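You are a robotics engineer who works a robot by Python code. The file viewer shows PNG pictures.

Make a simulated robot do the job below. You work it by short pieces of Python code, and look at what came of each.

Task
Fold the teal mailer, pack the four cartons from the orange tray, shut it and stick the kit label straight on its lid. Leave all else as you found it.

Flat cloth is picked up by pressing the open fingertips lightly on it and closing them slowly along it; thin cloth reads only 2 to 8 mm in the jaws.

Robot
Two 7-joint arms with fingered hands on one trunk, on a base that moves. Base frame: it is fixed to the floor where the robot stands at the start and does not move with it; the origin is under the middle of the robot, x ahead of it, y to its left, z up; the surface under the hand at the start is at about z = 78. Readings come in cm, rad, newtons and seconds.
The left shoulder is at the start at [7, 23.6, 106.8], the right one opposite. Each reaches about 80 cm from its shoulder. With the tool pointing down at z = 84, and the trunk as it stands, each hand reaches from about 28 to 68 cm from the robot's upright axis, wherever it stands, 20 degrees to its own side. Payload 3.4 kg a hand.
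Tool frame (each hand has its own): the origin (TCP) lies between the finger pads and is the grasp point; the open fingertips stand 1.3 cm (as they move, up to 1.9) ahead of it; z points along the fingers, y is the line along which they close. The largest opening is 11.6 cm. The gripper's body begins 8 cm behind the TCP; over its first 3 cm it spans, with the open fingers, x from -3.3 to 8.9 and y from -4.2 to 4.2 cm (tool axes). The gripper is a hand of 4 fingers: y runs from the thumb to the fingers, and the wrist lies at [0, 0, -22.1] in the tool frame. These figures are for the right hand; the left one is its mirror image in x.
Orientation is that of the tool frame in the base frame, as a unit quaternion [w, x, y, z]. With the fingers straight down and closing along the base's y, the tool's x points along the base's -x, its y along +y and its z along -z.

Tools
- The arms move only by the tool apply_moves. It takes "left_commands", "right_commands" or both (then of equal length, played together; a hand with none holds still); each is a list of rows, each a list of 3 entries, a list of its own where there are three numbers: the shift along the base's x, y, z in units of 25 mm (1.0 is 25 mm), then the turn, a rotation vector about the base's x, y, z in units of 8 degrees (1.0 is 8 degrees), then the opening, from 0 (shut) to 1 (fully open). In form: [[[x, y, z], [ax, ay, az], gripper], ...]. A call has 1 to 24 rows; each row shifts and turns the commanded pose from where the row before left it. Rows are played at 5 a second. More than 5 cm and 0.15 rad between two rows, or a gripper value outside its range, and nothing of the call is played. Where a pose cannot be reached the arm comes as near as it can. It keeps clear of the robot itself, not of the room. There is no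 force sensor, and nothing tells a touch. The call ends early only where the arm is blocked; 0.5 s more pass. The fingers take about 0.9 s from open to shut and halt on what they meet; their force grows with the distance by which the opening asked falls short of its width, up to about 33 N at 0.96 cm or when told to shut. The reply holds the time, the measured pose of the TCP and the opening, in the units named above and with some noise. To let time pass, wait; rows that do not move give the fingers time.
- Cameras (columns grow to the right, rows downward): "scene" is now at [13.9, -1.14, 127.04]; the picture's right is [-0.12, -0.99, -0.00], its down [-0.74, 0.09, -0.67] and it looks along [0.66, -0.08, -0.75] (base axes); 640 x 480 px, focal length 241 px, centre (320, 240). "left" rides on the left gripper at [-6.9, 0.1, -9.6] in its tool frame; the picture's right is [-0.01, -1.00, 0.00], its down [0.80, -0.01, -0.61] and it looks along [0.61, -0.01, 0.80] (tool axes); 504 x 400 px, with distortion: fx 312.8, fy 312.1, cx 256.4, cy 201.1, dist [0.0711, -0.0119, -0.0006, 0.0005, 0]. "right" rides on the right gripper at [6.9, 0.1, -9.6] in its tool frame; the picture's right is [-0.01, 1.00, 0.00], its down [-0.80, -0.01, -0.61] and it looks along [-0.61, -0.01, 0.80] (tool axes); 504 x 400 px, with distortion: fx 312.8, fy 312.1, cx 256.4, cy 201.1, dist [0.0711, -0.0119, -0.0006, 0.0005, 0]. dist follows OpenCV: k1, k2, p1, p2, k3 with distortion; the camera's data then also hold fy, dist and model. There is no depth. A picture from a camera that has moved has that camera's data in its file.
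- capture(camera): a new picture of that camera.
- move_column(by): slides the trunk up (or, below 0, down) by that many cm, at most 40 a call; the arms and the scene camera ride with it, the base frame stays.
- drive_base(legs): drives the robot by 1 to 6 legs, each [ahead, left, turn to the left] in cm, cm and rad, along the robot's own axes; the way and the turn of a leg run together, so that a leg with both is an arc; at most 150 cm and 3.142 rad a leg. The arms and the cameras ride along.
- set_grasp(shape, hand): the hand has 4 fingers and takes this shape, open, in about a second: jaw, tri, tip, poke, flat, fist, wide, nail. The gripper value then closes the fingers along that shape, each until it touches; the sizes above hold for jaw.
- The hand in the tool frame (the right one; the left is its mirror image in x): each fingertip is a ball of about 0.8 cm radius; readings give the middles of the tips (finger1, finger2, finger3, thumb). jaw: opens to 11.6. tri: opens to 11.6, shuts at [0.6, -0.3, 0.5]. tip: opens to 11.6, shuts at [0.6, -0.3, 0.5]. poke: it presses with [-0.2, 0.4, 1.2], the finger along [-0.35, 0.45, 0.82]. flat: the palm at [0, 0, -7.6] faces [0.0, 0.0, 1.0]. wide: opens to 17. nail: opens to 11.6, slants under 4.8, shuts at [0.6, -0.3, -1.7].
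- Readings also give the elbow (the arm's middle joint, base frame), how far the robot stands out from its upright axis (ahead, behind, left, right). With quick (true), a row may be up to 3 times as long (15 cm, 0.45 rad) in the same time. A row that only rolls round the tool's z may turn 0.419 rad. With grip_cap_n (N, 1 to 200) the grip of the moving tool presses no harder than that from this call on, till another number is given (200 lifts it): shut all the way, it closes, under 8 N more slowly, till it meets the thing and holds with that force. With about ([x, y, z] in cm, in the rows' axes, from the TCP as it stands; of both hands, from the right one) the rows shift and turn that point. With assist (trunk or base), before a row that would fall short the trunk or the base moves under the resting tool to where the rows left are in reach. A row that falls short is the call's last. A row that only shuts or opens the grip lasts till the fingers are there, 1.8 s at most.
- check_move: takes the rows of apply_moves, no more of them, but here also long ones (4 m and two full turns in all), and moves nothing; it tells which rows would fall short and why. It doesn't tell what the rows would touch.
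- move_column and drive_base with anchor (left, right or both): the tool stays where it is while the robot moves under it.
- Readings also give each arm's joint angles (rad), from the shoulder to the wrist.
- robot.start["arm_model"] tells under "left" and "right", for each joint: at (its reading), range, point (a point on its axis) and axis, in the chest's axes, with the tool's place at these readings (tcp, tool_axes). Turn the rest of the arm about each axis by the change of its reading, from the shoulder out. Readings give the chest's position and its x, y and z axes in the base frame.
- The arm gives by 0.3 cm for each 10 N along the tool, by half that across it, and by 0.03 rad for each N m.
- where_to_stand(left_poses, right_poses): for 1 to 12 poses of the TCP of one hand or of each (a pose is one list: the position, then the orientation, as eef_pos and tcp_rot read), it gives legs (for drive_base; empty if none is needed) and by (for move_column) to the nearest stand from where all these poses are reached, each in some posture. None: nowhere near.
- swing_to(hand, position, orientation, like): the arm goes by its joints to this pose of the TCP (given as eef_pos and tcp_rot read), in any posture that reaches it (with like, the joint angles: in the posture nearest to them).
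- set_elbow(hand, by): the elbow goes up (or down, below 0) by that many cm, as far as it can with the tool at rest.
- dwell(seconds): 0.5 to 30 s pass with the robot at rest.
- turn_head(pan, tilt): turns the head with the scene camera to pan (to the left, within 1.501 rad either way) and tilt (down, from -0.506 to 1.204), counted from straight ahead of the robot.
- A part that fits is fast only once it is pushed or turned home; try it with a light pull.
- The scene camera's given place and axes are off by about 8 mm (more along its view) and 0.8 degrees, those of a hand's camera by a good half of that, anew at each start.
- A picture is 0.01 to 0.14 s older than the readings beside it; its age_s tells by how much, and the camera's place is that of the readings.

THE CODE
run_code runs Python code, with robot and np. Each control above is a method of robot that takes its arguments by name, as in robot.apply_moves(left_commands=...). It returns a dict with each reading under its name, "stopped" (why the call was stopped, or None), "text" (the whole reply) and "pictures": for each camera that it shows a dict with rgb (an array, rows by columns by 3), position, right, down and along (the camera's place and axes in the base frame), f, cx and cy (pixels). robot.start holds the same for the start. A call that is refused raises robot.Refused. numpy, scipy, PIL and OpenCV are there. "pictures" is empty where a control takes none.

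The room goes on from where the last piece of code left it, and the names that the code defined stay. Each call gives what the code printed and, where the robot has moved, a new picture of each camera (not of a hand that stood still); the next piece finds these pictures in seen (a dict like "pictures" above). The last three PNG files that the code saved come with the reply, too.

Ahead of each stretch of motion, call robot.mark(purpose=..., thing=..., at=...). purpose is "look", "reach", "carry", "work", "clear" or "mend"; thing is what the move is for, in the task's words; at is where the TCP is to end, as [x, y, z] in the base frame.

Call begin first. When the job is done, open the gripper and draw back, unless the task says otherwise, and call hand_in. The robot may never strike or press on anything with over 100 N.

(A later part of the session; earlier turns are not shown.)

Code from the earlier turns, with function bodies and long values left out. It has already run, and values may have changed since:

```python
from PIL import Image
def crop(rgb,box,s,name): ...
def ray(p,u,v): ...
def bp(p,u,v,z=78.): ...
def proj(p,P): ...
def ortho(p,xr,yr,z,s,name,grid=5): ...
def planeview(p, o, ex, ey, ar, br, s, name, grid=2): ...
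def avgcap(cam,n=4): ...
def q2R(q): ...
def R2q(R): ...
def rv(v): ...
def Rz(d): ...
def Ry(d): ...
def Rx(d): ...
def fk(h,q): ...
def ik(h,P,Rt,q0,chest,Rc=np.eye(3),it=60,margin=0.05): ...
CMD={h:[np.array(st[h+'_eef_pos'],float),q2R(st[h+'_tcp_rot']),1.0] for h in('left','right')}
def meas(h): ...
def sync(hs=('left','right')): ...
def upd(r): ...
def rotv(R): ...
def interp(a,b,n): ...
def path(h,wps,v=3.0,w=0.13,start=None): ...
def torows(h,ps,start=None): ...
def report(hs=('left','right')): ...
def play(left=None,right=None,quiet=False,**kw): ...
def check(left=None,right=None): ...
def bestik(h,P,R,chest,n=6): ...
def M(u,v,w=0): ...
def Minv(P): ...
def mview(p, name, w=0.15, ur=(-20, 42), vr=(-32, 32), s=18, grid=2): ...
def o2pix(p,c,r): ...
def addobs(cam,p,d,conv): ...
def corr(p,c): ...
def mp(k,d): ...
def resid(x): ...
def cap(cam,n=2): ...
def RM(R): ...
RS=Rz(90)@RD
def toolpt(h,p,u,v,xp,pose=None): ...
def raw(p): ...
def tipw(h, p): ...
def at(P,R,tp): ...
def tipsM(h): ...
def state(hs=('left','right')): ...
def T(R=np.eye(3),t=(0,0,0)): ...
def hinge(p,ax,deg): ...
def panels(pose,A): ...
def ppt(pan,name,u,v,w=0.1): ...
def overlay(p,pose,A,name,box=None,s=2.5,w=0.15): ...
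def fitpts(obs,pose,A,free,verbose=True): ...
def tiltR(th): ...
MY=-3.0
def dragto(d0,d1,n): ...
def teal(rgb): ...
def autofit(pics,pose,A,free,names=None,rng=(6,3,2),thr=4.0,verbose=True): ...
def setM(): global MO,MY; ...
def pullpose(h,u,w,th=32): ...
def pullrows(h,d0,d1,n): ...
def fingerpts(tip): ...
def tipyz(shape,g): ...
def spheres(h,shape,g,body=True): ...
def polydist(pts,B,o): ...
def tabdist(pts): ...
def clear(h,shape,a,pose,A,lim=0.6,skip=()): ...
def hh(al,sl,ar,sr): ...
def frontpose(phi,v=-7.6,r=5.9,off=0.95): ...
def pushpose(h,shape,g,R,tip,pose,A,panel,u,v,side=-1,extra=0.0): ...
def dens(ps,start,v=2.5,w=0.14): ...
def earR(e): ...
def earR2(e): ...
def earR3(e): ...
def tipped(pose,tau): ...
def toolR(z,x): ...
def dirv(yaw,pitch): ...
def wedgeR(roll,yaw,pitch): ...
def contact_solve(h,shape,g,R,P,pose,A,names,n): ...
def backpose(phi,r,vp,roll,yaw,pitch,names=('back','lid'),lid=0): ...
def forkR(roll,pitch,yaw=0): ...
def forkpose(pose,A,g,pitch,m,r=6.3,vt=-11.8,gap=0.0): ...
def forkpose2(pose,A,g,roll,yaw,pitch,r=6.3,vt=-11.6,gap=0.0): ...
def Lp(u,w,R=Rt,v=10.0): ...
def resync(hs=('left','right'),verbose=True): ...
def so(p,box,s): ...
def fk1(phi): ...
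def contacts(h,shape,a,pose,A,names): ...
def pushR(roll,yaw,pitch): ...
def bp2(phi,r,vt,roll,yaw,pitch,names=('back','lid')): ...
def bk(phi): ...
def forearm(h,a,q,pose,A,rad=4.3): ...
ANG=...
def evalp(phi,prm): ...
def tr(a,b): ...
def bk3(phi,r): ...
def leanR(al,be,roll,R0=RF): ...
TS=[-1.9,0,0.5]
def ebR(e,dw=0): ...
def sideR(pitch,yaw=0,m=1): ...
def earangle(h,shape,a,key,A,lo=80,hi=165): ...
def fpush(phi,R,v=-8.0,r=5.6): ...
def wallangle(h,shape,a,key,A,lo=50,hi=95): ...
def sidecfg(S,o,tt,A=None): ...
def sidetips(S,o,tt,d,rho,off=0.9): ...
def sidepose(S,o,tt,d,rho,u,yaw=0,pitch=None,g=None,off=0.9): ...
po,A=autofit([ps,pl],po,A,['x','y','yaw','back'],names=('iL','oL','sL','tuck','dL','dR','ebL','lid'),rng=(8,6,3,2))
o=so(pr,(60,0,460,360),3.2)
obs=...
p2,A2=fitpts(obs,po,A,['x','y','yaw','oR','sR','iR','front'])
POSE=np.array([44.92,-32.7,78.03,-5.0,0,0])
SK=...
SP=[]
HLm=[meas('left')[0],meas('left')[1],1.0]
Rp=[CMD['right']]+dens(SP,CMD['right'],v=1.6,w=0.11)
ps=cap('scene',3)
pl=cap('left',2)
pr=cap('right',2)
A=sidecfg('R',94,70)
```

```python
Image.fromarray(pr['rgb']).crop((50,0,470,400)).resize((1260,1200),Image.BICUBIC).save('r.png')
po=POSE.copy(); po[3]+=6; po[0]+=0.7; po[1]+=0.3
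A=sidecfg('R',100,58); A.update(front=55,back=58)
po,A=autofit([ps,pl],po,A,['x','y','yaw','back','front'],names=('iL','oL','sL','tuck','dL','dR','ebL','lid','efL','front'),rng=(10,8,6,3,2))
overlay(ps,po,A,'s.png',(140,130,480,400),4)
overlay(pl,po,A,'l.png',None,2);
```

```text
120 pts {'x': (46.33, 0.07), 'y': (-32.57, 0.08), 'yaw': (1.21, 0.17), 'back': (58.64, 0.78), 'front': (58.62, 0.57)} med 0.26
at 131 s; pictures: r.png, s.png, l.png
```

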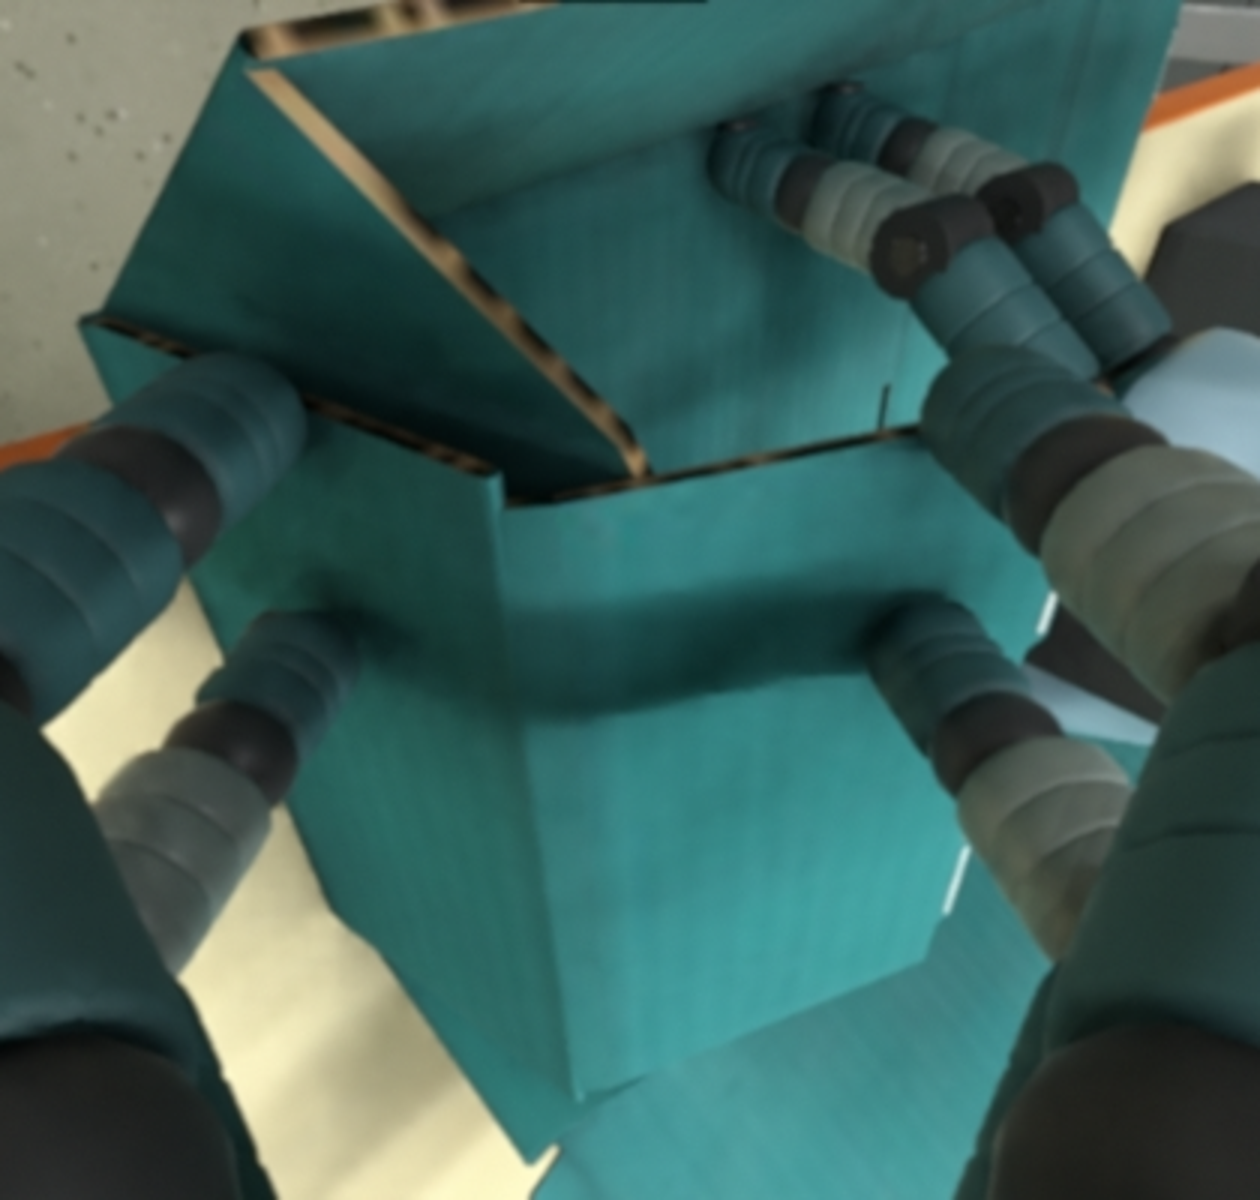

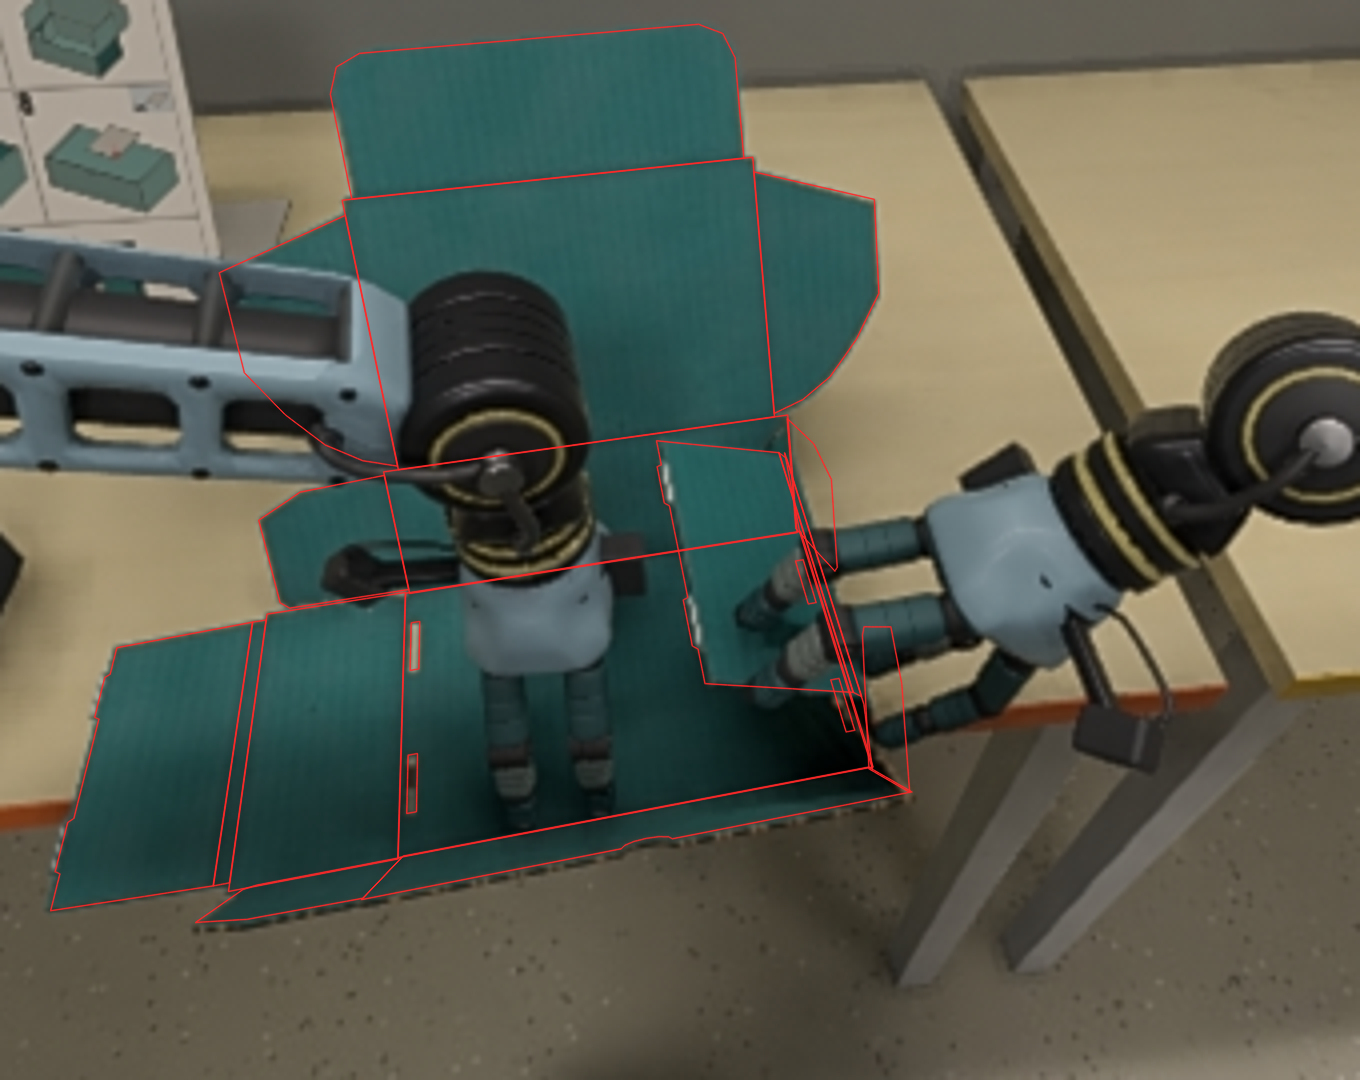

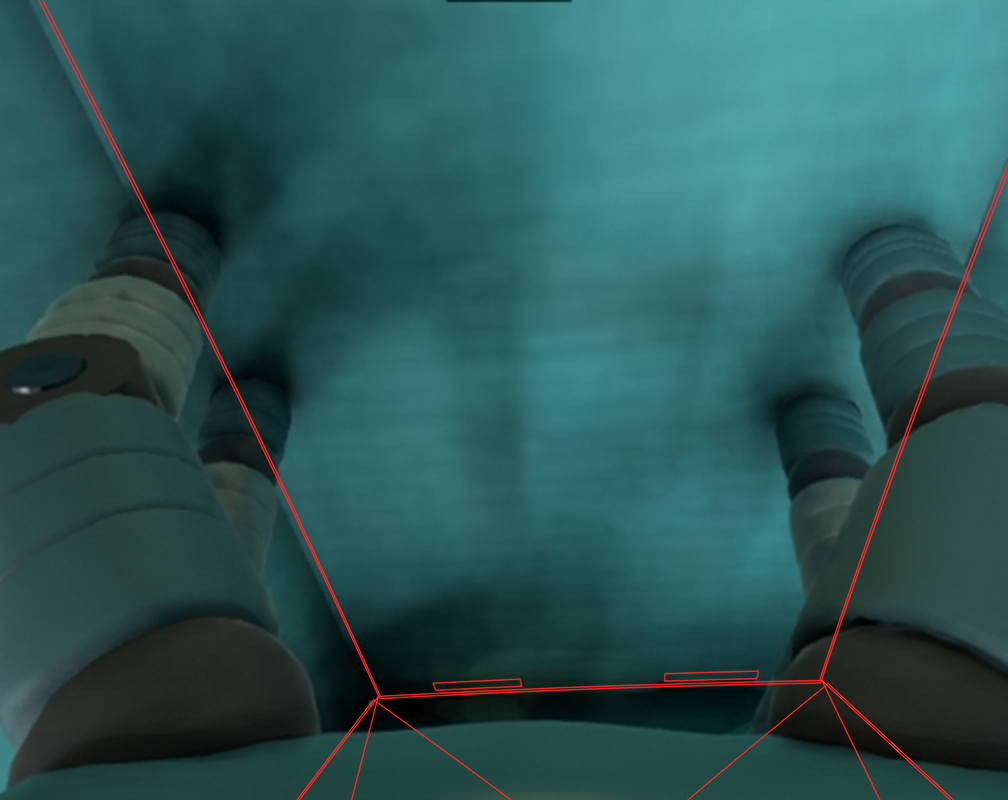

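```python
o=so(pr,(50,0,470,400),3)
obs=[o('oR',-7.78,-12.05,82,320),o('oR',-7.78,-19.93,502,475),o('oR',7.78,-12.05,333,912),o('oR',7.78,-19.93,578,1100),o('iR',7.09,-28.01,922,960),o('front',-15.38,-11.82,243,37),
 o('efR',-14.88,-16.5,628,440),o('back',15.38,-11.82,530,1163),o('iR',5.25,-28.26,948,912),o('iR',2.85,-28.26,968,845),o('iR',-2.85,-28.26,1043,633)]
A.update(efR=115,ebR=115)
p2,A2=fitpts(obs,po,A,['x','y','z','yaw','roll','oR','iR','front','efR','back'])
p3,A3=fitpts(obs,po,A,['oR','iR','front','efR','back'])
overlay(pr,p3,A3,'r.png',None,2)
POSE=(po+np.r_[p2[:2],78.03,p2[3],0,0])/2; setM(); state(); print(Minv(CMD['right'][0]),Minv(CMD['left'][0]))
pan=panels(POSE,A3)
for t in tipsM('right'):
    P=M(*t); print({k:((P-pan[k][0][:3,3])@pan[k][0][:3,:3]).round(2).tolist() for k in('oR','iR')})
```

```text
{'x': (46.02, 0.06), 'y': (-32.64, 0.05), 'z': (77.91, 0.13), 'yaw': (1.1, 0.16), 'roll': (-0.43, 0.55), 'oR': (98.58, 0.43), 'iR': (27.74, 0.8), 'front': (57.91, 0.44), 'efR': (116.19, 1.0), 'back': (57.93, 2.42)} res [-0.6 -2.1  0.4  1.   0.6 -0.1  2.8 -0.1  0.2  0.5  0.5  0.2 -6.3 -0.7 -0.1  0.5 -0.4  0.1  0.3  0.1 -0.5 -0.2]
{'oR': (99.9, 0.29), 'iR': (27.43, 0.51), 'front': (55.53, 0.68), 'efR': (116.22, 1.61), 'back': (55.34, 2.03)} res [ 4.1  5.3  5.6  7.5  2.7  1.8  5.4 -0.1  0.4 -0.1 -2.1  2.8 -6.  -0.7 -0.4  1.7 -0.4 -0.2  0.2  0.3 -1.4  1.7]
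left tcpM [-0.73  3.18  1.56] tips tool [[-1.91, 6.48, 0.53], [1.9, 5.87, 0.69], [1.89, -6.27, 0.54], [-1.91, -6.52, 0.43]] 
   tipsM [[-6.94, 5.85, 1.09], [-6.79, 1.99, 0.96], [5.27, 0.56, 0.96], [5.97, 4.3, 1.03]]
right tcpM [-5.85 -9.49  8.29] tips tool [[1.89, 4.57, 0.42], [-1.94, 4.51, 0.4], [-1.95, -4.48, 0.52], [1.87, -4.43, 0.46]] 
   tipsM [[-7.59, -5.85, 11.19], [-3.77, -6.14, 11.24], [-4.0, -12.39, 4.79], [-7.81, -12.18, 4.79]]
[-4.801 -9.646  8.074] [-1.175  3.446  0.3  ]
{'oR': [-7.59, -24.04, 4.3], 'iR': [-7.59, -25.79, -0.66]}
{'oR': [-3.77, -24.04, 4.01], 'iR': [-3.77, -25.55, -0.82]}
{'oR': [-4.0, -16.61, -1.05], 'iR': [-4.0, -17.22, 2.58]}
{'oR': [-7.81, -16.65, -0.83], 'iR': [-7.81, -17.42, 2.67]}
at 131 s; pictures: r.png
```

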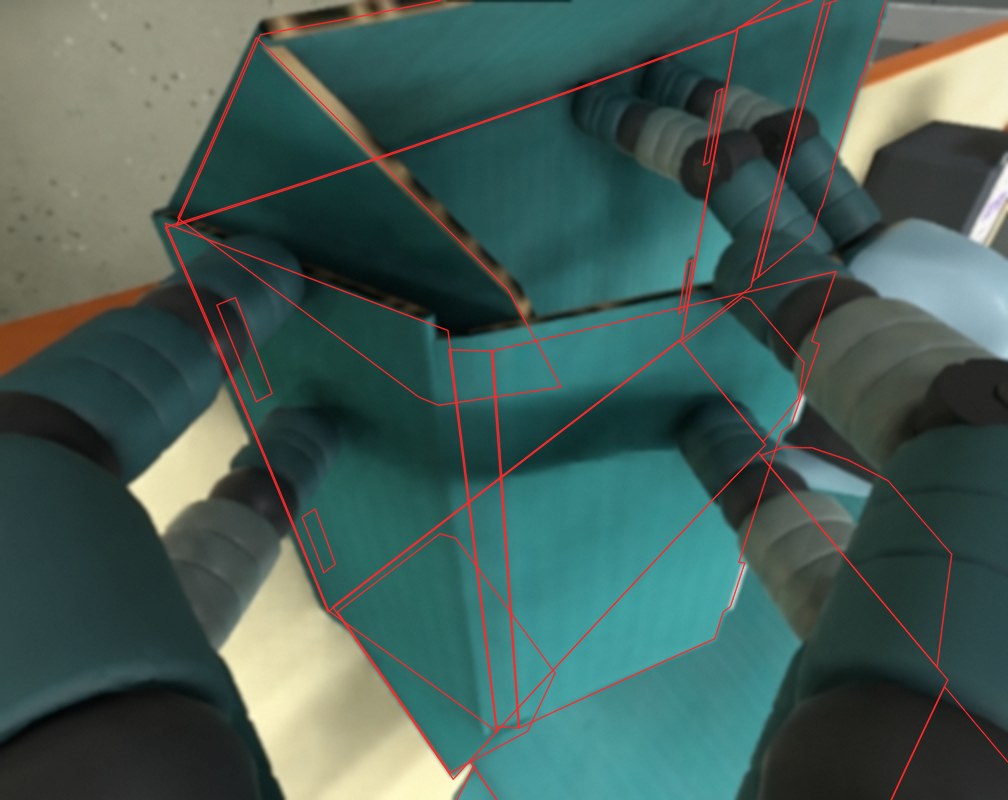

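```python
ANG.update(front=58,back=58,efR=116,ebR=112)
def sidepose(S,o,tt,d,rho,u,ty=0,pitch=None,g=None,off=0.9,yaw=0):
    m=1 if S=='R' else -1; U,L=sidetips(S,o,tt,d,rho,off); dv=(U-L); 
    p=np.degrees(np.arctan2(m*dv[1],dv[2])) if pitch is None else pitch
    gg=(np.hypot(dv[1],dv[2])-1.6)/11.6 if g is None else g
    R=sideR(p,yaw,m)@Ry(m*ty); y=11.6*gg/2+0.8
    tp=[-1.9*m,m*y,0.5]   # far upper tip
    P=at(M(u,U[1],U[2]),R,tp)
    return [P,R,gg],p
SK=[(99,57,4.9,4.55,-3.7,5),(99,57,4.9,4.55,-3.6,11),(98.5,61,4.9,4.55,-2.4,11),(98,66,4.9,4.55,-1.0,9),(97,73,4.9,4.55,0.3,4),(96,82,4.9,4.55,1.2,0)]
SP=[]; HLm=[meas('left')[0],meas('left')[1],1.0]
for k in SK:
    a,p=sidepose('R',*k); A=sidecfg('R',k[0],k[1]); SP.append(a)
    print(k[:2],Minv(a[0]).round(1),round(p),round(a[2],2),clear('right','jaw',a,POSE,A,0.5,skip=('efR','ebR')),hh(HLm,'jaw',a,'jaw'),[np.round(Minv(a[0]+a[1]@[1.9,s*(5.8*a[2]+.8),0.5]),1).tolist() for s in(1,-1)])
Rp=dens(SP,CMD['right'],v=1.2,w=0.1); print(len(Rp)); check(right=Rp)
```

```text
(99, 57) [-5.5 -9.7  8.5] 42 0.63 {'oR': (-0.01, 'f--_0'), 'iR': (-0.01, 'f-+_0')} (4.4, 'box', 'f-+_0') [[-7.5, -6.5, 11.5], [-7.5, -12.5, 5.0]]
(99, 57) [-5.4 -9.9  8.6] 42 0.63 {'oR': (-0.01, 'f--_0'), 'iR': (-0.01, 'f-+_0')} (4.4, 'box', 'f-+_0') [[-7.3, -6.8, 11.8], [-7.3, -12.8, 5.2]]
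(98.5, 61) [-4.2 -9.8  8.5] 44 0.62 {'oR': (-0.01, 'f--_0'), 'iR': (-0.01, 'f-+_0')} (3.9, 'box', 'f-+_0') [[-6.1, -6.7, 11.5], [-6.1, -12.8, 5.2]]
(98, 66) [-2.8 -9.7  8.3] 47 0.61 {'oR': (-0.01, 'f--_0'), 'iR': (-0.01, 'f-+_0')} (3.6, 'box', 'f-+_0') [[-4.8, -6.4, 11.1], [-4.8, -12.7, 5.2]]
(97, 73) [-1.6 -9.6  7.9] 50 0.59 {'oR': (-0.01, 'f--_0'), 'iR': (-0.01, 'f-+_0')} (3.7, 'box', 'f-+_0') [[-3.5, -6.1, 10.4], [-3.5, -12.6, 4.9]]
(96, 82) [-0.7 -9.4  7.5] 54 0.57 {'oR': (-0.01, 'f+-_0'), 'iR': (-0.01, 'f-+_0')} (3.8, 'box', 'f++_0') [[-2.6, -5.8, 9.5], [-2.6, -12.5, 4.7]]
12
right 12 rows: every row is in reach
right fingertips at the last pose, as now bent (base frame): [[43.6, -38.3, 87.6], [47.4, -38.4, 87.5], [47.5, -45.4, 82.5], [43.7, -45.5, 82.5]]
at 131 s; pictures: scene
```

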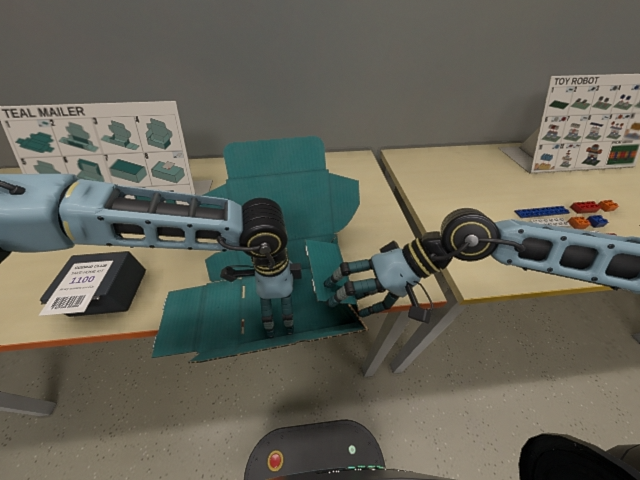

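```python
robot.mark(purpose='work',thing='teal mailer right side wall',at=SP[-1][0].round(1).tolist())
play(right=Rp); report(('left',)); state()
ps=cap('scene',3); pl=cap('left',2); pr=cap('right',2)
A=sidecfg('R',96,82)
po,A=autofit([ps],POSE,A,['x','y','yaw','back','front'],names=('iL','oL','sL','tuck','dL','dR','ebL','lid','efL','front'),rng=(8,6,3,2))
overlay(ps,po,A,'s.png',(200,160,480,400),4)
overlay(pr,po,A,'r.png',None,2);
```

```text
t 134.1
right pos [ 45.63 -42.21  85.82] err [-0.03 -0.16  0.27] rot err deg [ 0.2 -0.2 -0. ] w 6.67 q [1.662, 1.056, -1.775, 2.105, -1.175, 0.946, 2.368] elb [26.53, -78.48, 107.52]
left pos [ 45.17 -29.27  79.37] err [ 0.24 -0.08  1.04] rot err deg [0.1 0.1 0.2] w 11.6 q [1.806, 0.424, -1.97, 1.955, -1.477, 1.215, 1.405] elb [41.07, -0.53, 111.98]
left tcpM [-0.93  3.36  1.34] tips tool [[-1.89, 6.61, 0.44], [1.88, 6.63, 0.41], [1.88, -6.85, 0.39], [-1.94, -6.59, 0.54]] 
   tipsM [[-7.18, 6.23, 0.91], [-7.77, 2.5, 0.94], [5.55, 0.46, 0.94], [5.87, 4.28, 0.79]]
right tcpM [-0.74 -9.59  7.79] tips tool [[1.84, 4.11, 0.51], [-1.83, 4.19, 0.38], [-1.92, -4.1, 0.49], [1.9, -4.13, 0.49]] 
   tipsM [[-2.58, -5.96, 9.79], [1.09, -5.98, 9.95], [1.2, -12.62, 4.99], [-2.62, -12.64, 4.96]]
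120 pts {'x': (45.22, 0.07), 'y': (-32.34, 0.09), 'yaw': (-0.67, 0.18), 'back': (55.31, 0.56), 'front': (53.76, 0.63)} med 0.26
at 134 s; pictures: scene, right, s.png, r.png
```

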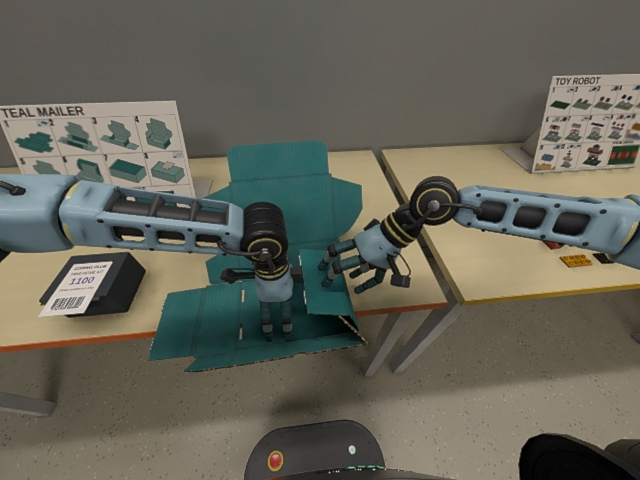

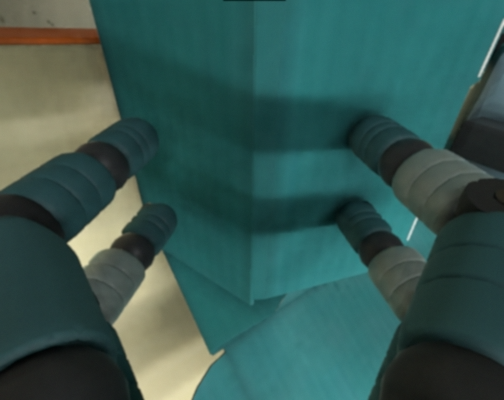

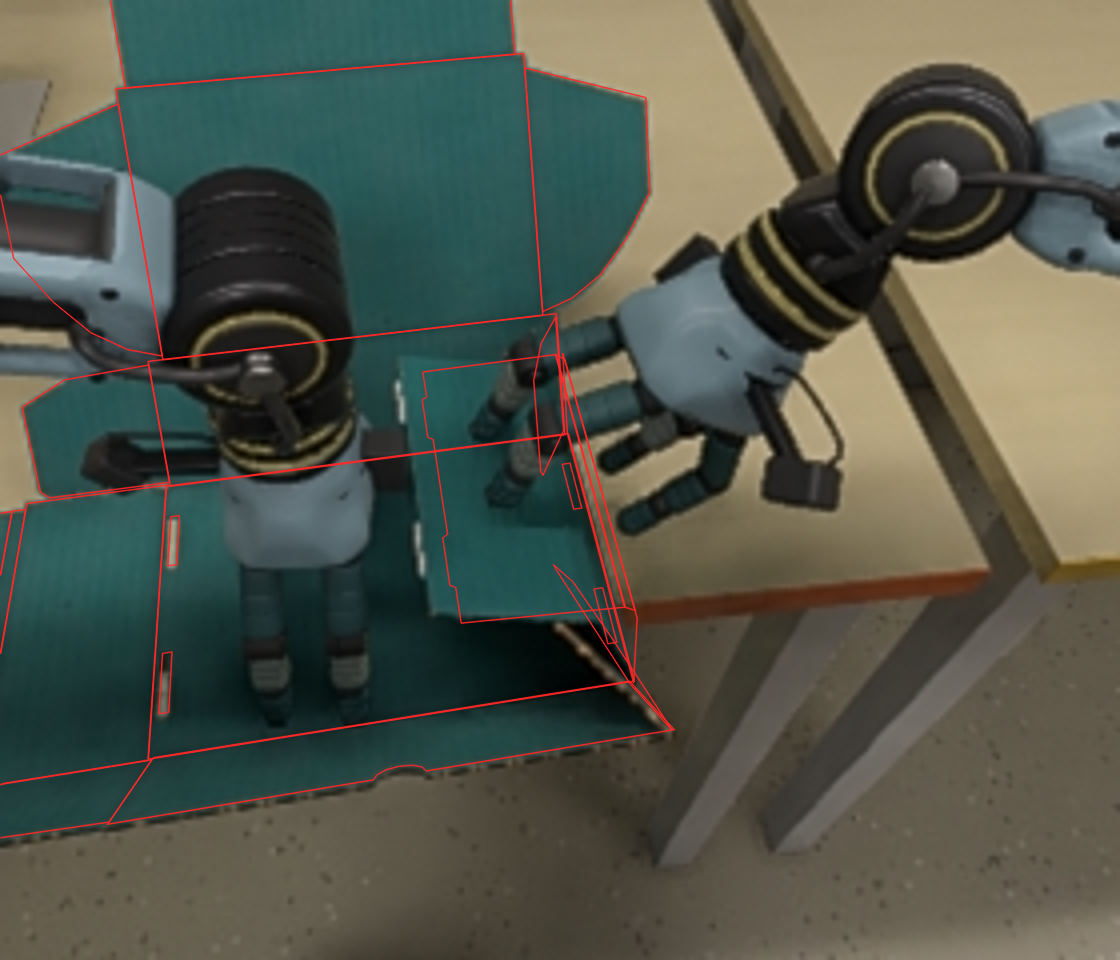

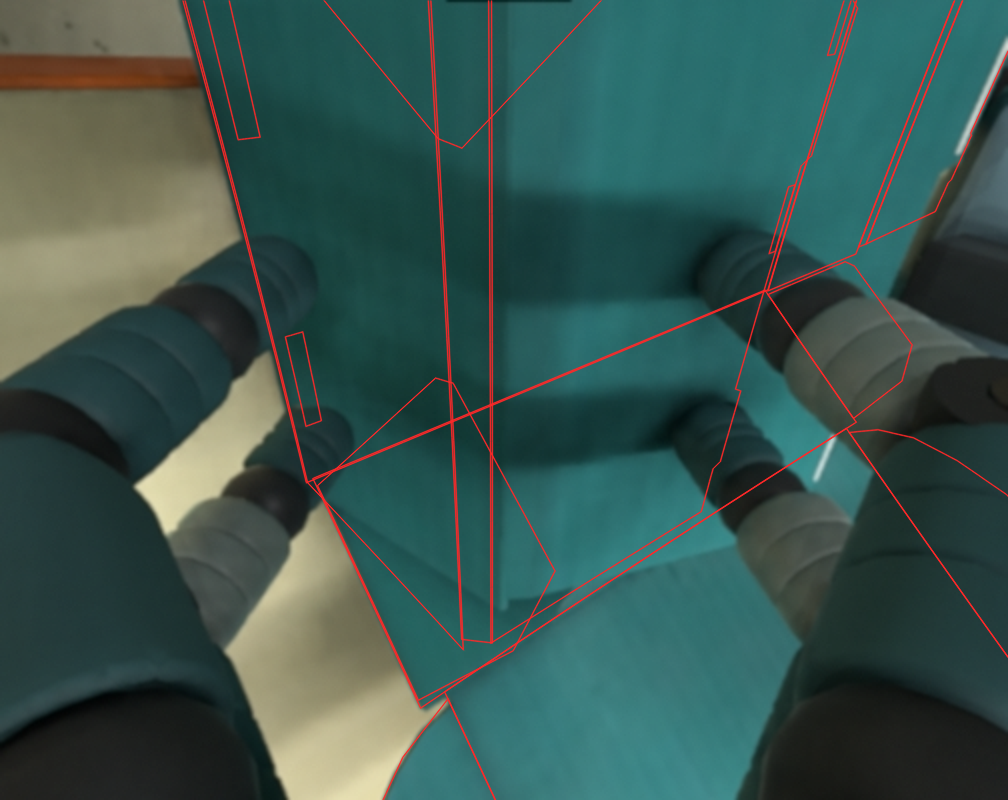

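```python
o=so(pr,(0,0,504,400),2); o2=so(ps,(200,160,480,400),4)
obs=[o('oR',7.78,-19.93,500,612),o('oR',7.78,-12.05,325,505),o('iR',5.25,-28.26,818,480),o('iR',-2.85,-28.26,962,152),o('back',15.38,-11.82,424,708),
     o2('iR',7.09,-28.01,400,357),o2('iR',-7.09,-28.01,430,612),o2('front',-15.38,-11.82,674,730),o2('front',-15.38,11.82,108,826),o2('efR',-14.88,-16.5,556,624)]
A.update(efR=125,ebR=125,oR=105,sR=31,iR=31)
p2,A2=fitpts(obs,po,A,['x','y','yaw','oR','iR','front','efR','back'])
overlay(pr,p2,A2,'r.png',None,2); overlay(ps,p2,A2,'s.png',(200,160,480,400),4); overlay(pl,p2,A2,'l.png',None,2)
pan=panels(p2,A2)
for e,sg in(('efR',-1),('ebR',1)):
    for uv in((14.88,-16.5),(13.58,-19.04)):
        P=ppt(pan,e,sg*uv[0],uv[1]); print(e,((P-p2[:3])@Rz(p2[3])).round(2),((P-pan['iR'][0][:3,3])@pan['iR'][0][:3,:3]).round(2))
```

```text
{'x': (44.85, 0.09), 'y': (-32.21, 0.16), 'yaw': (0.07, 0.8), 'oR': (105.51, 2.1), 'iR': (23.19, 2.54), 'front': (57.83, 1.91), 'efR': (125.04, 22.2), 'back': (52.37, 8.24)} res [  2.7  -3.   -6.8 -15.1  -0.1   1.1  -0.9   0.5   0.3  -5.3   0.3  -0.8   2.7  -0.    0.   -1.9  -0.6  -0.2  10.1   3.7]
efR [-8.29 -9.13  8.2 ] [ -8.29 -20.93   0.2 ]
efR [-5.84 -7.67  8.21] [ -5.84 -22.3    0.7 ]
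ebR [ 9.06 -9.14  8.11] [  9.06 -20.89   0.28]
ebR [ 6.61 -7.68  8.35] [  6.61 -22.34   0.56]
at 134 s; pictures: r.png, s.png, l.png
```

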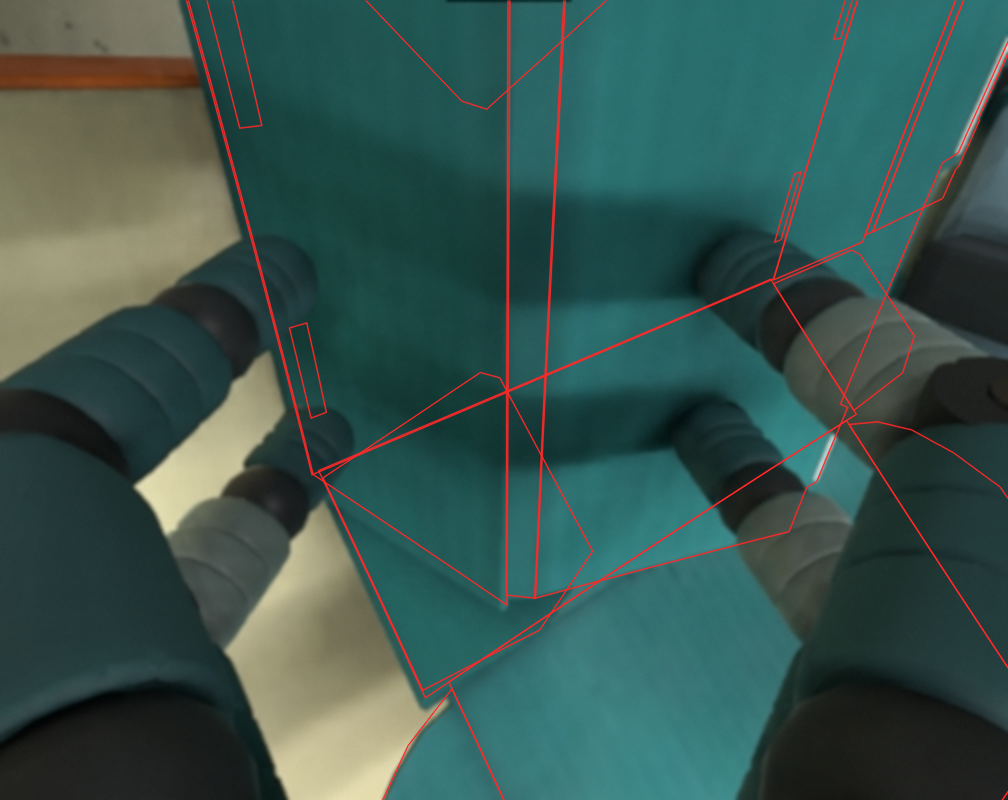

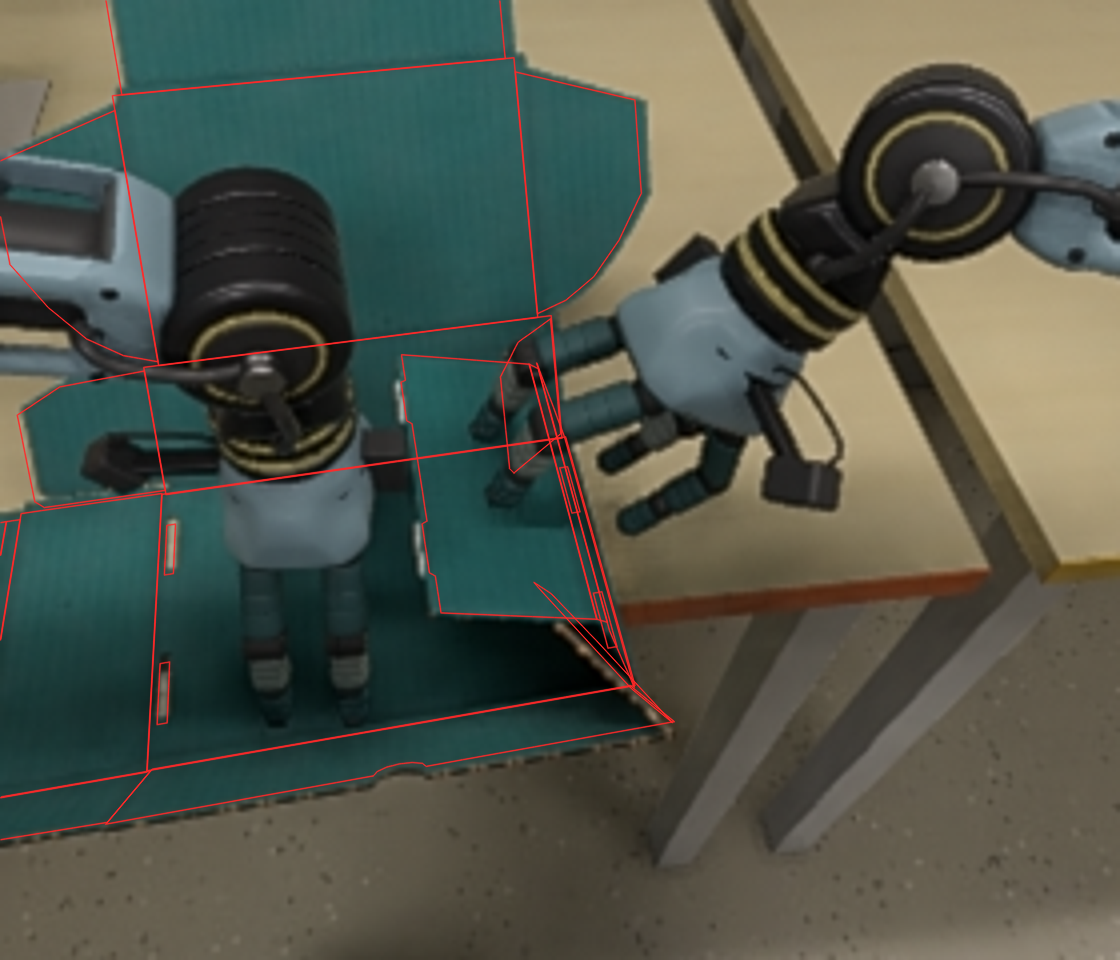

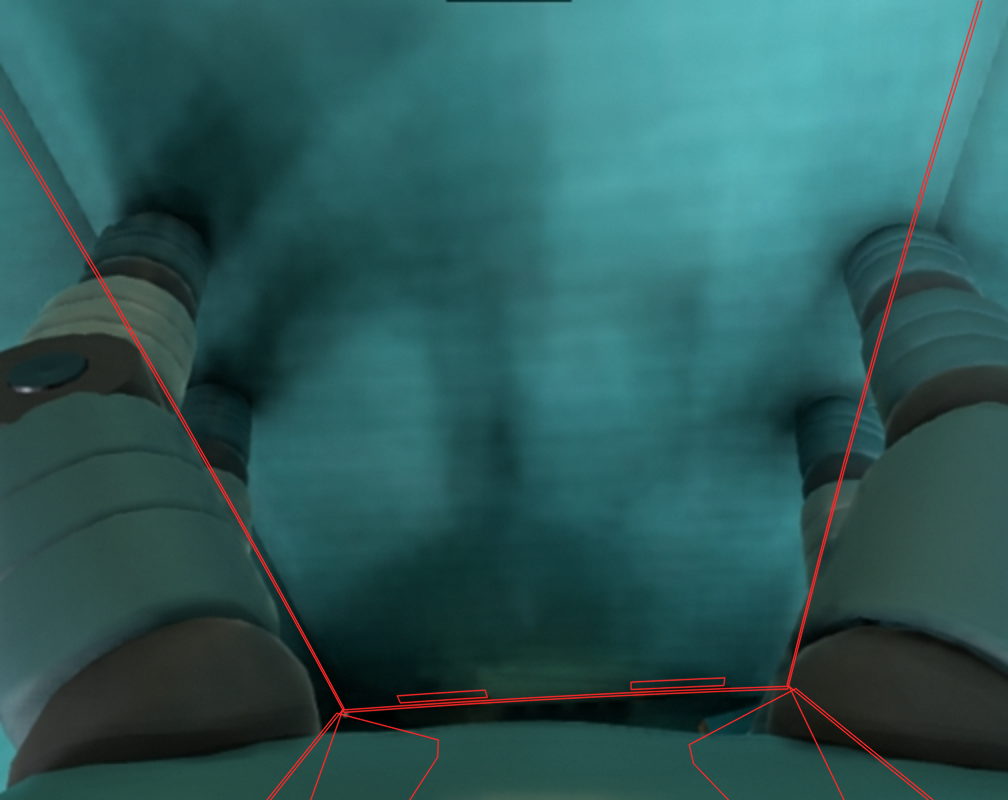

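```python
POSE=np.array([45.2,-32.33,78.03,-0.6,0,0]); setM()
ANG.update(front=54,back=55,efR=83,ebR=85,oR=52,sR=7,iR=7)
SMIR=np.diag([1.,-1,1]); XM=np.diag([-1.,1,1])
def mir(a):
    p=Minv(a[0]); Rm=Rz(-MY)@a[1]; return [M(*(SMIR@p)),RM(SMIR@Rm@XM),a[2]]
def mirA(A): return {(k[:-1]+{'L':'R','R':'L'}[k[-1]] if k[-1] in 'LR' else k):v for k,v in A.items()}
def sideposeR(o,tt,d,rho,u,ty=0,pitch=None,g=None,off=0.9,yaw=0):
    U,L=sidetips('R',o,tt,d,rho,off); dv=(U-L)
    p=np.degrees(np.arctan2(dv[1],dv[2])) if pitch is None else pitch
    gg=(np.hypot(dv[1],dv[2])-1.6)/11.6 if g is None else g
    R=sideR(p,yaw)@Ry(ty); y=11.6*gg/2+0.8
    return [at(M(u,U[1],U[2]),R,[-1.9,y,0.5]),R,gg]
HLm=[meas('left')[0],meas('left')[1],1.0]
RK=[(101,46,4.2,4.5,2.0,0,44,0.58),(90,33,4.7,4.5,2.0,0,31,0.58),(76,23,5.2,4.5,2.0,0,19,0.55),(62,16,5.4,4.5,2.0,0,10,0.5),(48,12,5.6,4.5,2.0,0,8,0.45)]
R1=[]
for k in RK:
    a=sideposeR(*k); R1.append(a); print(k[:2],Minv(a[0]).round(1),clear('right','jaw',a,POSE,sidecfg('R',*k[:2]),0.7,skip=('efR','ebR')))
R2=[[M(0,-24.5,13),leanR(70,0,172),0.45],[M(0,-22,19),leanR(50,0,150),0.5],[M(0,-13,17.5),leanR(26,0,120),0.7],[M(0,-5.5,11.5),leanR(8,0,98),0.95],[M(0.1,-3.5,6),RM(RS),1.0],[M(0.1,-3.5,2.6),RM(RS),1.0]]
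R2d=dens(R2,R1[-1],v=3.4,w=0.145)
# left front ear, written for the right hand and mirrored
KF=np.array([#e wall r d al be roll
 (-6,48,6.3,5.0,16,-24,165),(0,56,6.0,5.0,16,-23,165),(4,68,5.8,5.0,16,-20,162),(15,76,5.6,5.2,18,-16,155),(40,79,5.2,5.5,20,-11,137),(65,78,3.8,5.6,21,-7,114),(90,76,2.4,5.6,20,-5,92),(115,74,1.7,5.7,16,-6,70),(140,73,1.2,5.7,11,-7,48),(163,71,1.1,5.7,6,-6,26)])
def efL(e,dw=0):
    k=[np.interp(e,KF[:,0],KF[:,j]) for j in range(1,7)]; A=dict(ANG,front=k[0]+dw,efL=e)
    R=leanR(*k[3:]); return mir(pushpose('right','jaw',0,R,TS,POSE,mirA(A),'efR',-7.72-k[1],-11.82-k[2])),A
HR=[M(0.1,-3.5,1.4),RM(RS),1.0]; SHL=np.array([15.2,-8.0,106.8])
FE=[]
for e in[-6,0,4,15,28,40,53,65,78,90,103,115,128,140,152,163]:
    a,A=efL(e); FE.append(a)
    print(e,Minv(a[0]).round(1),contacts('left','jaw',a,POSE,A,['efL']),clear('left','jaw',a,POSE,A,1.0,skip=('efL',)),hh(a,'jaw',HR,'jaw'),np.linalg.norm(a[0]-22.1*a[1][:,2]-SHL).round(1))
L2=[[CMD['left'][0]+[0,0,1.7],CMD['left'][1],1.0],[M(-0.2,4.5,4.0),CMD['left'][1],0.9],mir([M(-2,-10,8.5),leanR(6,-7,112),0.5]),mir([M(-8,-15,11),leanR(12,-16,138),0.15]),mir([M(-14,-17,9.5),leanR(16,-24,160),0]),FE[0]]
L2d=dens(L2,CMD['left'],v=3.0,w=0.145); print(len(R2d),len(L2d))
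for i,a in enumerate(R2d):
    b=L2d[min(max(i-1,0),len(L2d)-1)]
    print(Minv(a[0]).round(1),clear('right','jaw',a,POSE,ANG,1.2),'|',Minv(b[0]).round(1),clear('left','jaw',b,POSE,ANG,1.0),hh(b,'jaw',a,'jaw'))
check(left=L2d+FE[1:],right=dens(R1,CMD['right'])+R2d)
```

```text
(101, 46) [  0.1 -10.3   8.9] {'iR': (-0.01, 'f++_0')}
(90, 33) [  0.1 -12.6   9.8] {'iR': (-0.01, 'f++_0')}
(76, 23) [  0.1 -15.8  10.2] {'iR': (-0.01, 'f-+_0')}
(62, 16) [  0.1 -19.1   9.3] {'iR': (-0.01, 'f-+_0')}
(48, 12) [  0.1 -22.3   7.7] {'iR': (-0.01, 'f-+_0')}
-6 [-15.9  17.1   3.6] [('efL', 'f++_3', [-15.9, 14.8])] {} (15.6, 'f++_5', 'f-+_5') 23.7
0 [-14.6  17.4   4.8] [('efL', 'f++_3', [-16.0, 15.1])] {} (15.5, 'f++_5', 'f-+_5') 24.3
4 [-12.9  17.6   5.8] [('efL', 'f+-_2', [-13.9, 19.2])] {} (15.5, 'f++_5', 'f-+_5') 24.8
15 [-10.7  18.1   6.2] [('efL', 'f+-_2', [-13.8, 19.5])] {} (15.6, 'f++_5', 'box') 25.4
28 [-8.9 18.3  6.2] [('efL', 'f++_2', [-15.5, 16.2])] {} (15.3, 'f++_5', 'box') 26.3
40 [-7.4 18.1  6. ] [('efL', 'f++_1', [-14.3, 16.5])] {} (15.0, 'f++_5', 'box') 27.0
53 [-5.9 17.5  5.3] [('efL', 'f++_0', [-12.6, 16.7])] {} (14.6, 'f++_4', 'box') 27.7
65 [-4.7 16.8  4.7] [('efL', 'f+-_0', [-11.2, 18.1])] {} (14.1, 'f++_3', 'box') 28.3
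78 [-3.7 15.8  4.1] [('efL', 'f++_0', [-11.1, 16.7])] {} (13.3, 'box', 'box') 29.0
90 [-2.9 14.7  3.6] [('efL', 'f++_0', [-10.4, 16.7])] {} (12.0, 'box', 'box') 29.5
103 [-2.4 13.4  3.4] [('efL', 'f++_0', [-10.0, 16.7])] {} (10.3, 'f+-_5', 'box') 30.4
115 [-2.2 12.2  3.2] [('efL', 'f++_0', [-9.6, 16.8])] {} (8.4, 'f+-_5', 'box') 31.2
128 [-2.2 10.8  2.9] [('efL', 'f++_0', [-9.3, 16.7])] {'base': (0.97, 'f--_0'), 'oL': (0.93, 'f-+_0')} (6.5, 'f+-_6', 'box') 31.8
140 [-2.5  9.6  2.6] [('efL', 'f++_0', [-9.1, 16.7])] {'base': (0.66, 'f-+_0'), 'oL': (0.79, 'f-+_0'), 'table': (0.85, 'f-+_0')} (5.0, 'f+-_7', 'box') 32.4
152 [-3.1  8.5  2.5] [('efL', 'f++_0', [-9.0, 16.7])] {'base': (0.58, 'f-+_0'), 'table': (0.77, 'f-+_0')} (4.0, 'f+-_8', 'box') 32.4
163 [-3.8  7.6  2.2] [('efL', 'f++_0', [-8.9, 16.7])] {'base': (0.43, 'f-+_0'), 'table': (0.62, 'f-+_0')} (2.9, 'wrist', 'wrist') 32.4
18 17
[  0.  -23.4  10.3] {'iR': (0.88, 'f-+_0')} | [-0.3  3.1  2. ] {'base': (0.49, 'f++_0'), 'front': (0.42, 'f++_0'), 'back': (0.91, 'f--_0'), 'table': (0.68, 'f--_0')} (19.6, 'box', 'f++_0')
[  0.  -24.5  13. ] {} | [-0.3  3.1  2. ] {'base': (0.49, 'f++_0'), 'front': (0.42, 'f++_0'), 'back': (0.91, 'f--_0'), 'table': (0.68, 'f--_0')} (20.6, 'box', 'f-+_0')
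[  0.  -23.9  14.5] {} | [-0.2  4.5  4. ] {} (20.8, 'box', 'f-+_0')
[ -0.  -23.2  16. ] {} | [-0.7  5.9  5.1] {} (21.4, 'box', 'f-+_0')
[  0.  -22.6  17.5] {} | [-1.1  7.2  6.2] {} (22.1, 'box', 'f-+_0')
[  0. -22.  19.] {} | [-1.5  8.6  7.4] {} (23.0, 'box', 'f-+_0')
[ -0.  -20.2  18.7] {} | [-2.  10.   8.5] {} (22.7, 'box', 'f-+_0')
[  0.  -18.4  18.4] {'iR': (0.96, 'f+-_0')} | [-3.5 11.3  9.1] {} (22.1, 'f++_5', 'f-+_0')
[  0.  -16.6  18.1] {'iR': (0.63, 'f+-_0')} | [-5.  12.5  9.8] {} (20.9, 'f++_5', 'f-+_0')
[  0.  -14.8  17.8] {} | [-6.5 13.8 10.4] {} (20.0, 'f++_5', 'f-+_0')
[  0.  -13.   17.5] {} | [-8. 15. 11.] {} (19.4, 'f++_5', 'f-+_0')
[  0.  -11.1  16. ] {} | [-9.5 15.5 10.6] {} (18.1, 'f++_5', 'f-+_0')
[ 0.  -9.3 14.5] {} | [-11.   16.   10.2] {} (17.1, 'f++_5', 'f-+_0')
[ 0.  -7.4 13. ] {} | [-12.5  16.5   9.9] {} (16.3, 'f++_5', 'f-+_0')
[ 0.  -5.5 11.5] {} | [-14.   17.    9.5] {} (15.9, 'f++_5', 'f-+_0')
[ 0.1 -4.5  8.8] {} | [-14.6  17.    7.5] {'efL': (0.32, 'f+-_0')} (15.6, 'f++_5', 'f-+_1')
[ 0.1 -3.5  6. ] {} | [-15.3  17.1   5.6] {'efL': (0.49, 'f+-_2')} (15.2, 'f++_5', 'f-+_3')
[ 0.1 -3.5  2.6] {'base': (1.09, 'f++_0'), 'back': (1.07, 'f--_0')} | [-15.9  17.1   3.6] {'efL': (0.56, 'f++_4')} (15.5, 'f++_5', 'f-+_5')
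left 32 rows: every row is in reach
left fingertips at the last pose, as now bent (base frame): [[40.2, -18.0, 79.1], [36.7, -19.5, 79.7], [42.6, -31.7, 80.4], [45.9, -29.9, 79.8]]
right 28 rows: right hand would fall short: row 23, 24 (row 23: the arm would meet the other arm; short by 0.4 cm and 0.017 rad; the last pose is in reach with the trunk moved by -15.0 cm; with assist the robot looks for a place from which the rows are in reach)
right fingertips at the last pose, as now bent (base frame): [[41.0, -37.8, 80.0], [41.0, -34.0, 80.1], [49.3, -34.1, 80.0], [49.2, -37.9, 80.0]]
at 134 s; pictures: scene
```

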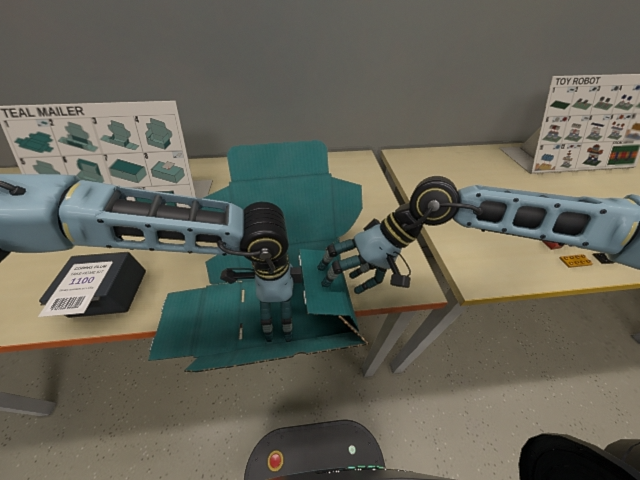

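```python
R1d=dens(R1,CMD['right'],v=2.2,w=0.13)
robot.mark(purpose='mend',thing='teal mailer right side wall',at=R1d[-1][0].round(1).tolist())
play(right=R1d); state()
ps=cap('scene',3); pl=cap('left',2); pr=cap('right',2)
po,A=autofit([ps,pr],POSE,ANG,['x','y','yaw','back','front','oR','iR'],names=('iL','oL','sL','tuck','dL','dR','ebL','lid','efL','front','oR','iR'),rng=(8,6,3,2))
overlay(ps,po,A,'s.png',(140,130,480,400),4)
overlay(pr,po,A,'r.png',None,2);
```

```text
t 136.7
right pos [ 45.   -54.83  85.62] err [-0.07 -0.19 -0.07] rot err deg [-0.   0.1 -0.2] w 5.25 q [1.126, 1.361, -1.621, 1.679, -0.148, 1.232, 1.122] elb [18.16, -81.56, 103.18]
left tcpM [-0.11  3.07  1.35] tips tool [[-1.89, 6.61, 0.44], [1.88, 6.63, 0.41], [1.94, -6.57, 0.49], [-1.94, -6.59, 0.54]] 
   tipsM [[-6.45, 5.73, 0.9], [-6.92, 1.99, 0.92], [6.18, 0.37, 0.87], [6.66, 4.22, 0.83]]
right tcpM [  0.04 -22.5    7.59] tips tool [[1.96, 3.36, 0.48], [-1.85, 3.38, 0.5], [-1.9, -3.39, 0.53], [1.92, -3.42, 0.51]] 
   tipsM [[-1.91, -21.55, 10.85], [1.9, -21.54, 10.86], [1.93, -22.46, 4.16], [-1.89, -22.47, 4.14]]
174 pts {'x': (45.12, 0.05), 'y': (-32.15, 0.05), 'yaw': (-0.9, 0.13), 'back': (54.56, 0.36), 'front': (52.28, 0.53), 'oR': (55.31, 0.75), 'iR': (16.98, 1.45)} med 0.25
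at 137 s; pictures: scene, right, s.png, r.png
```

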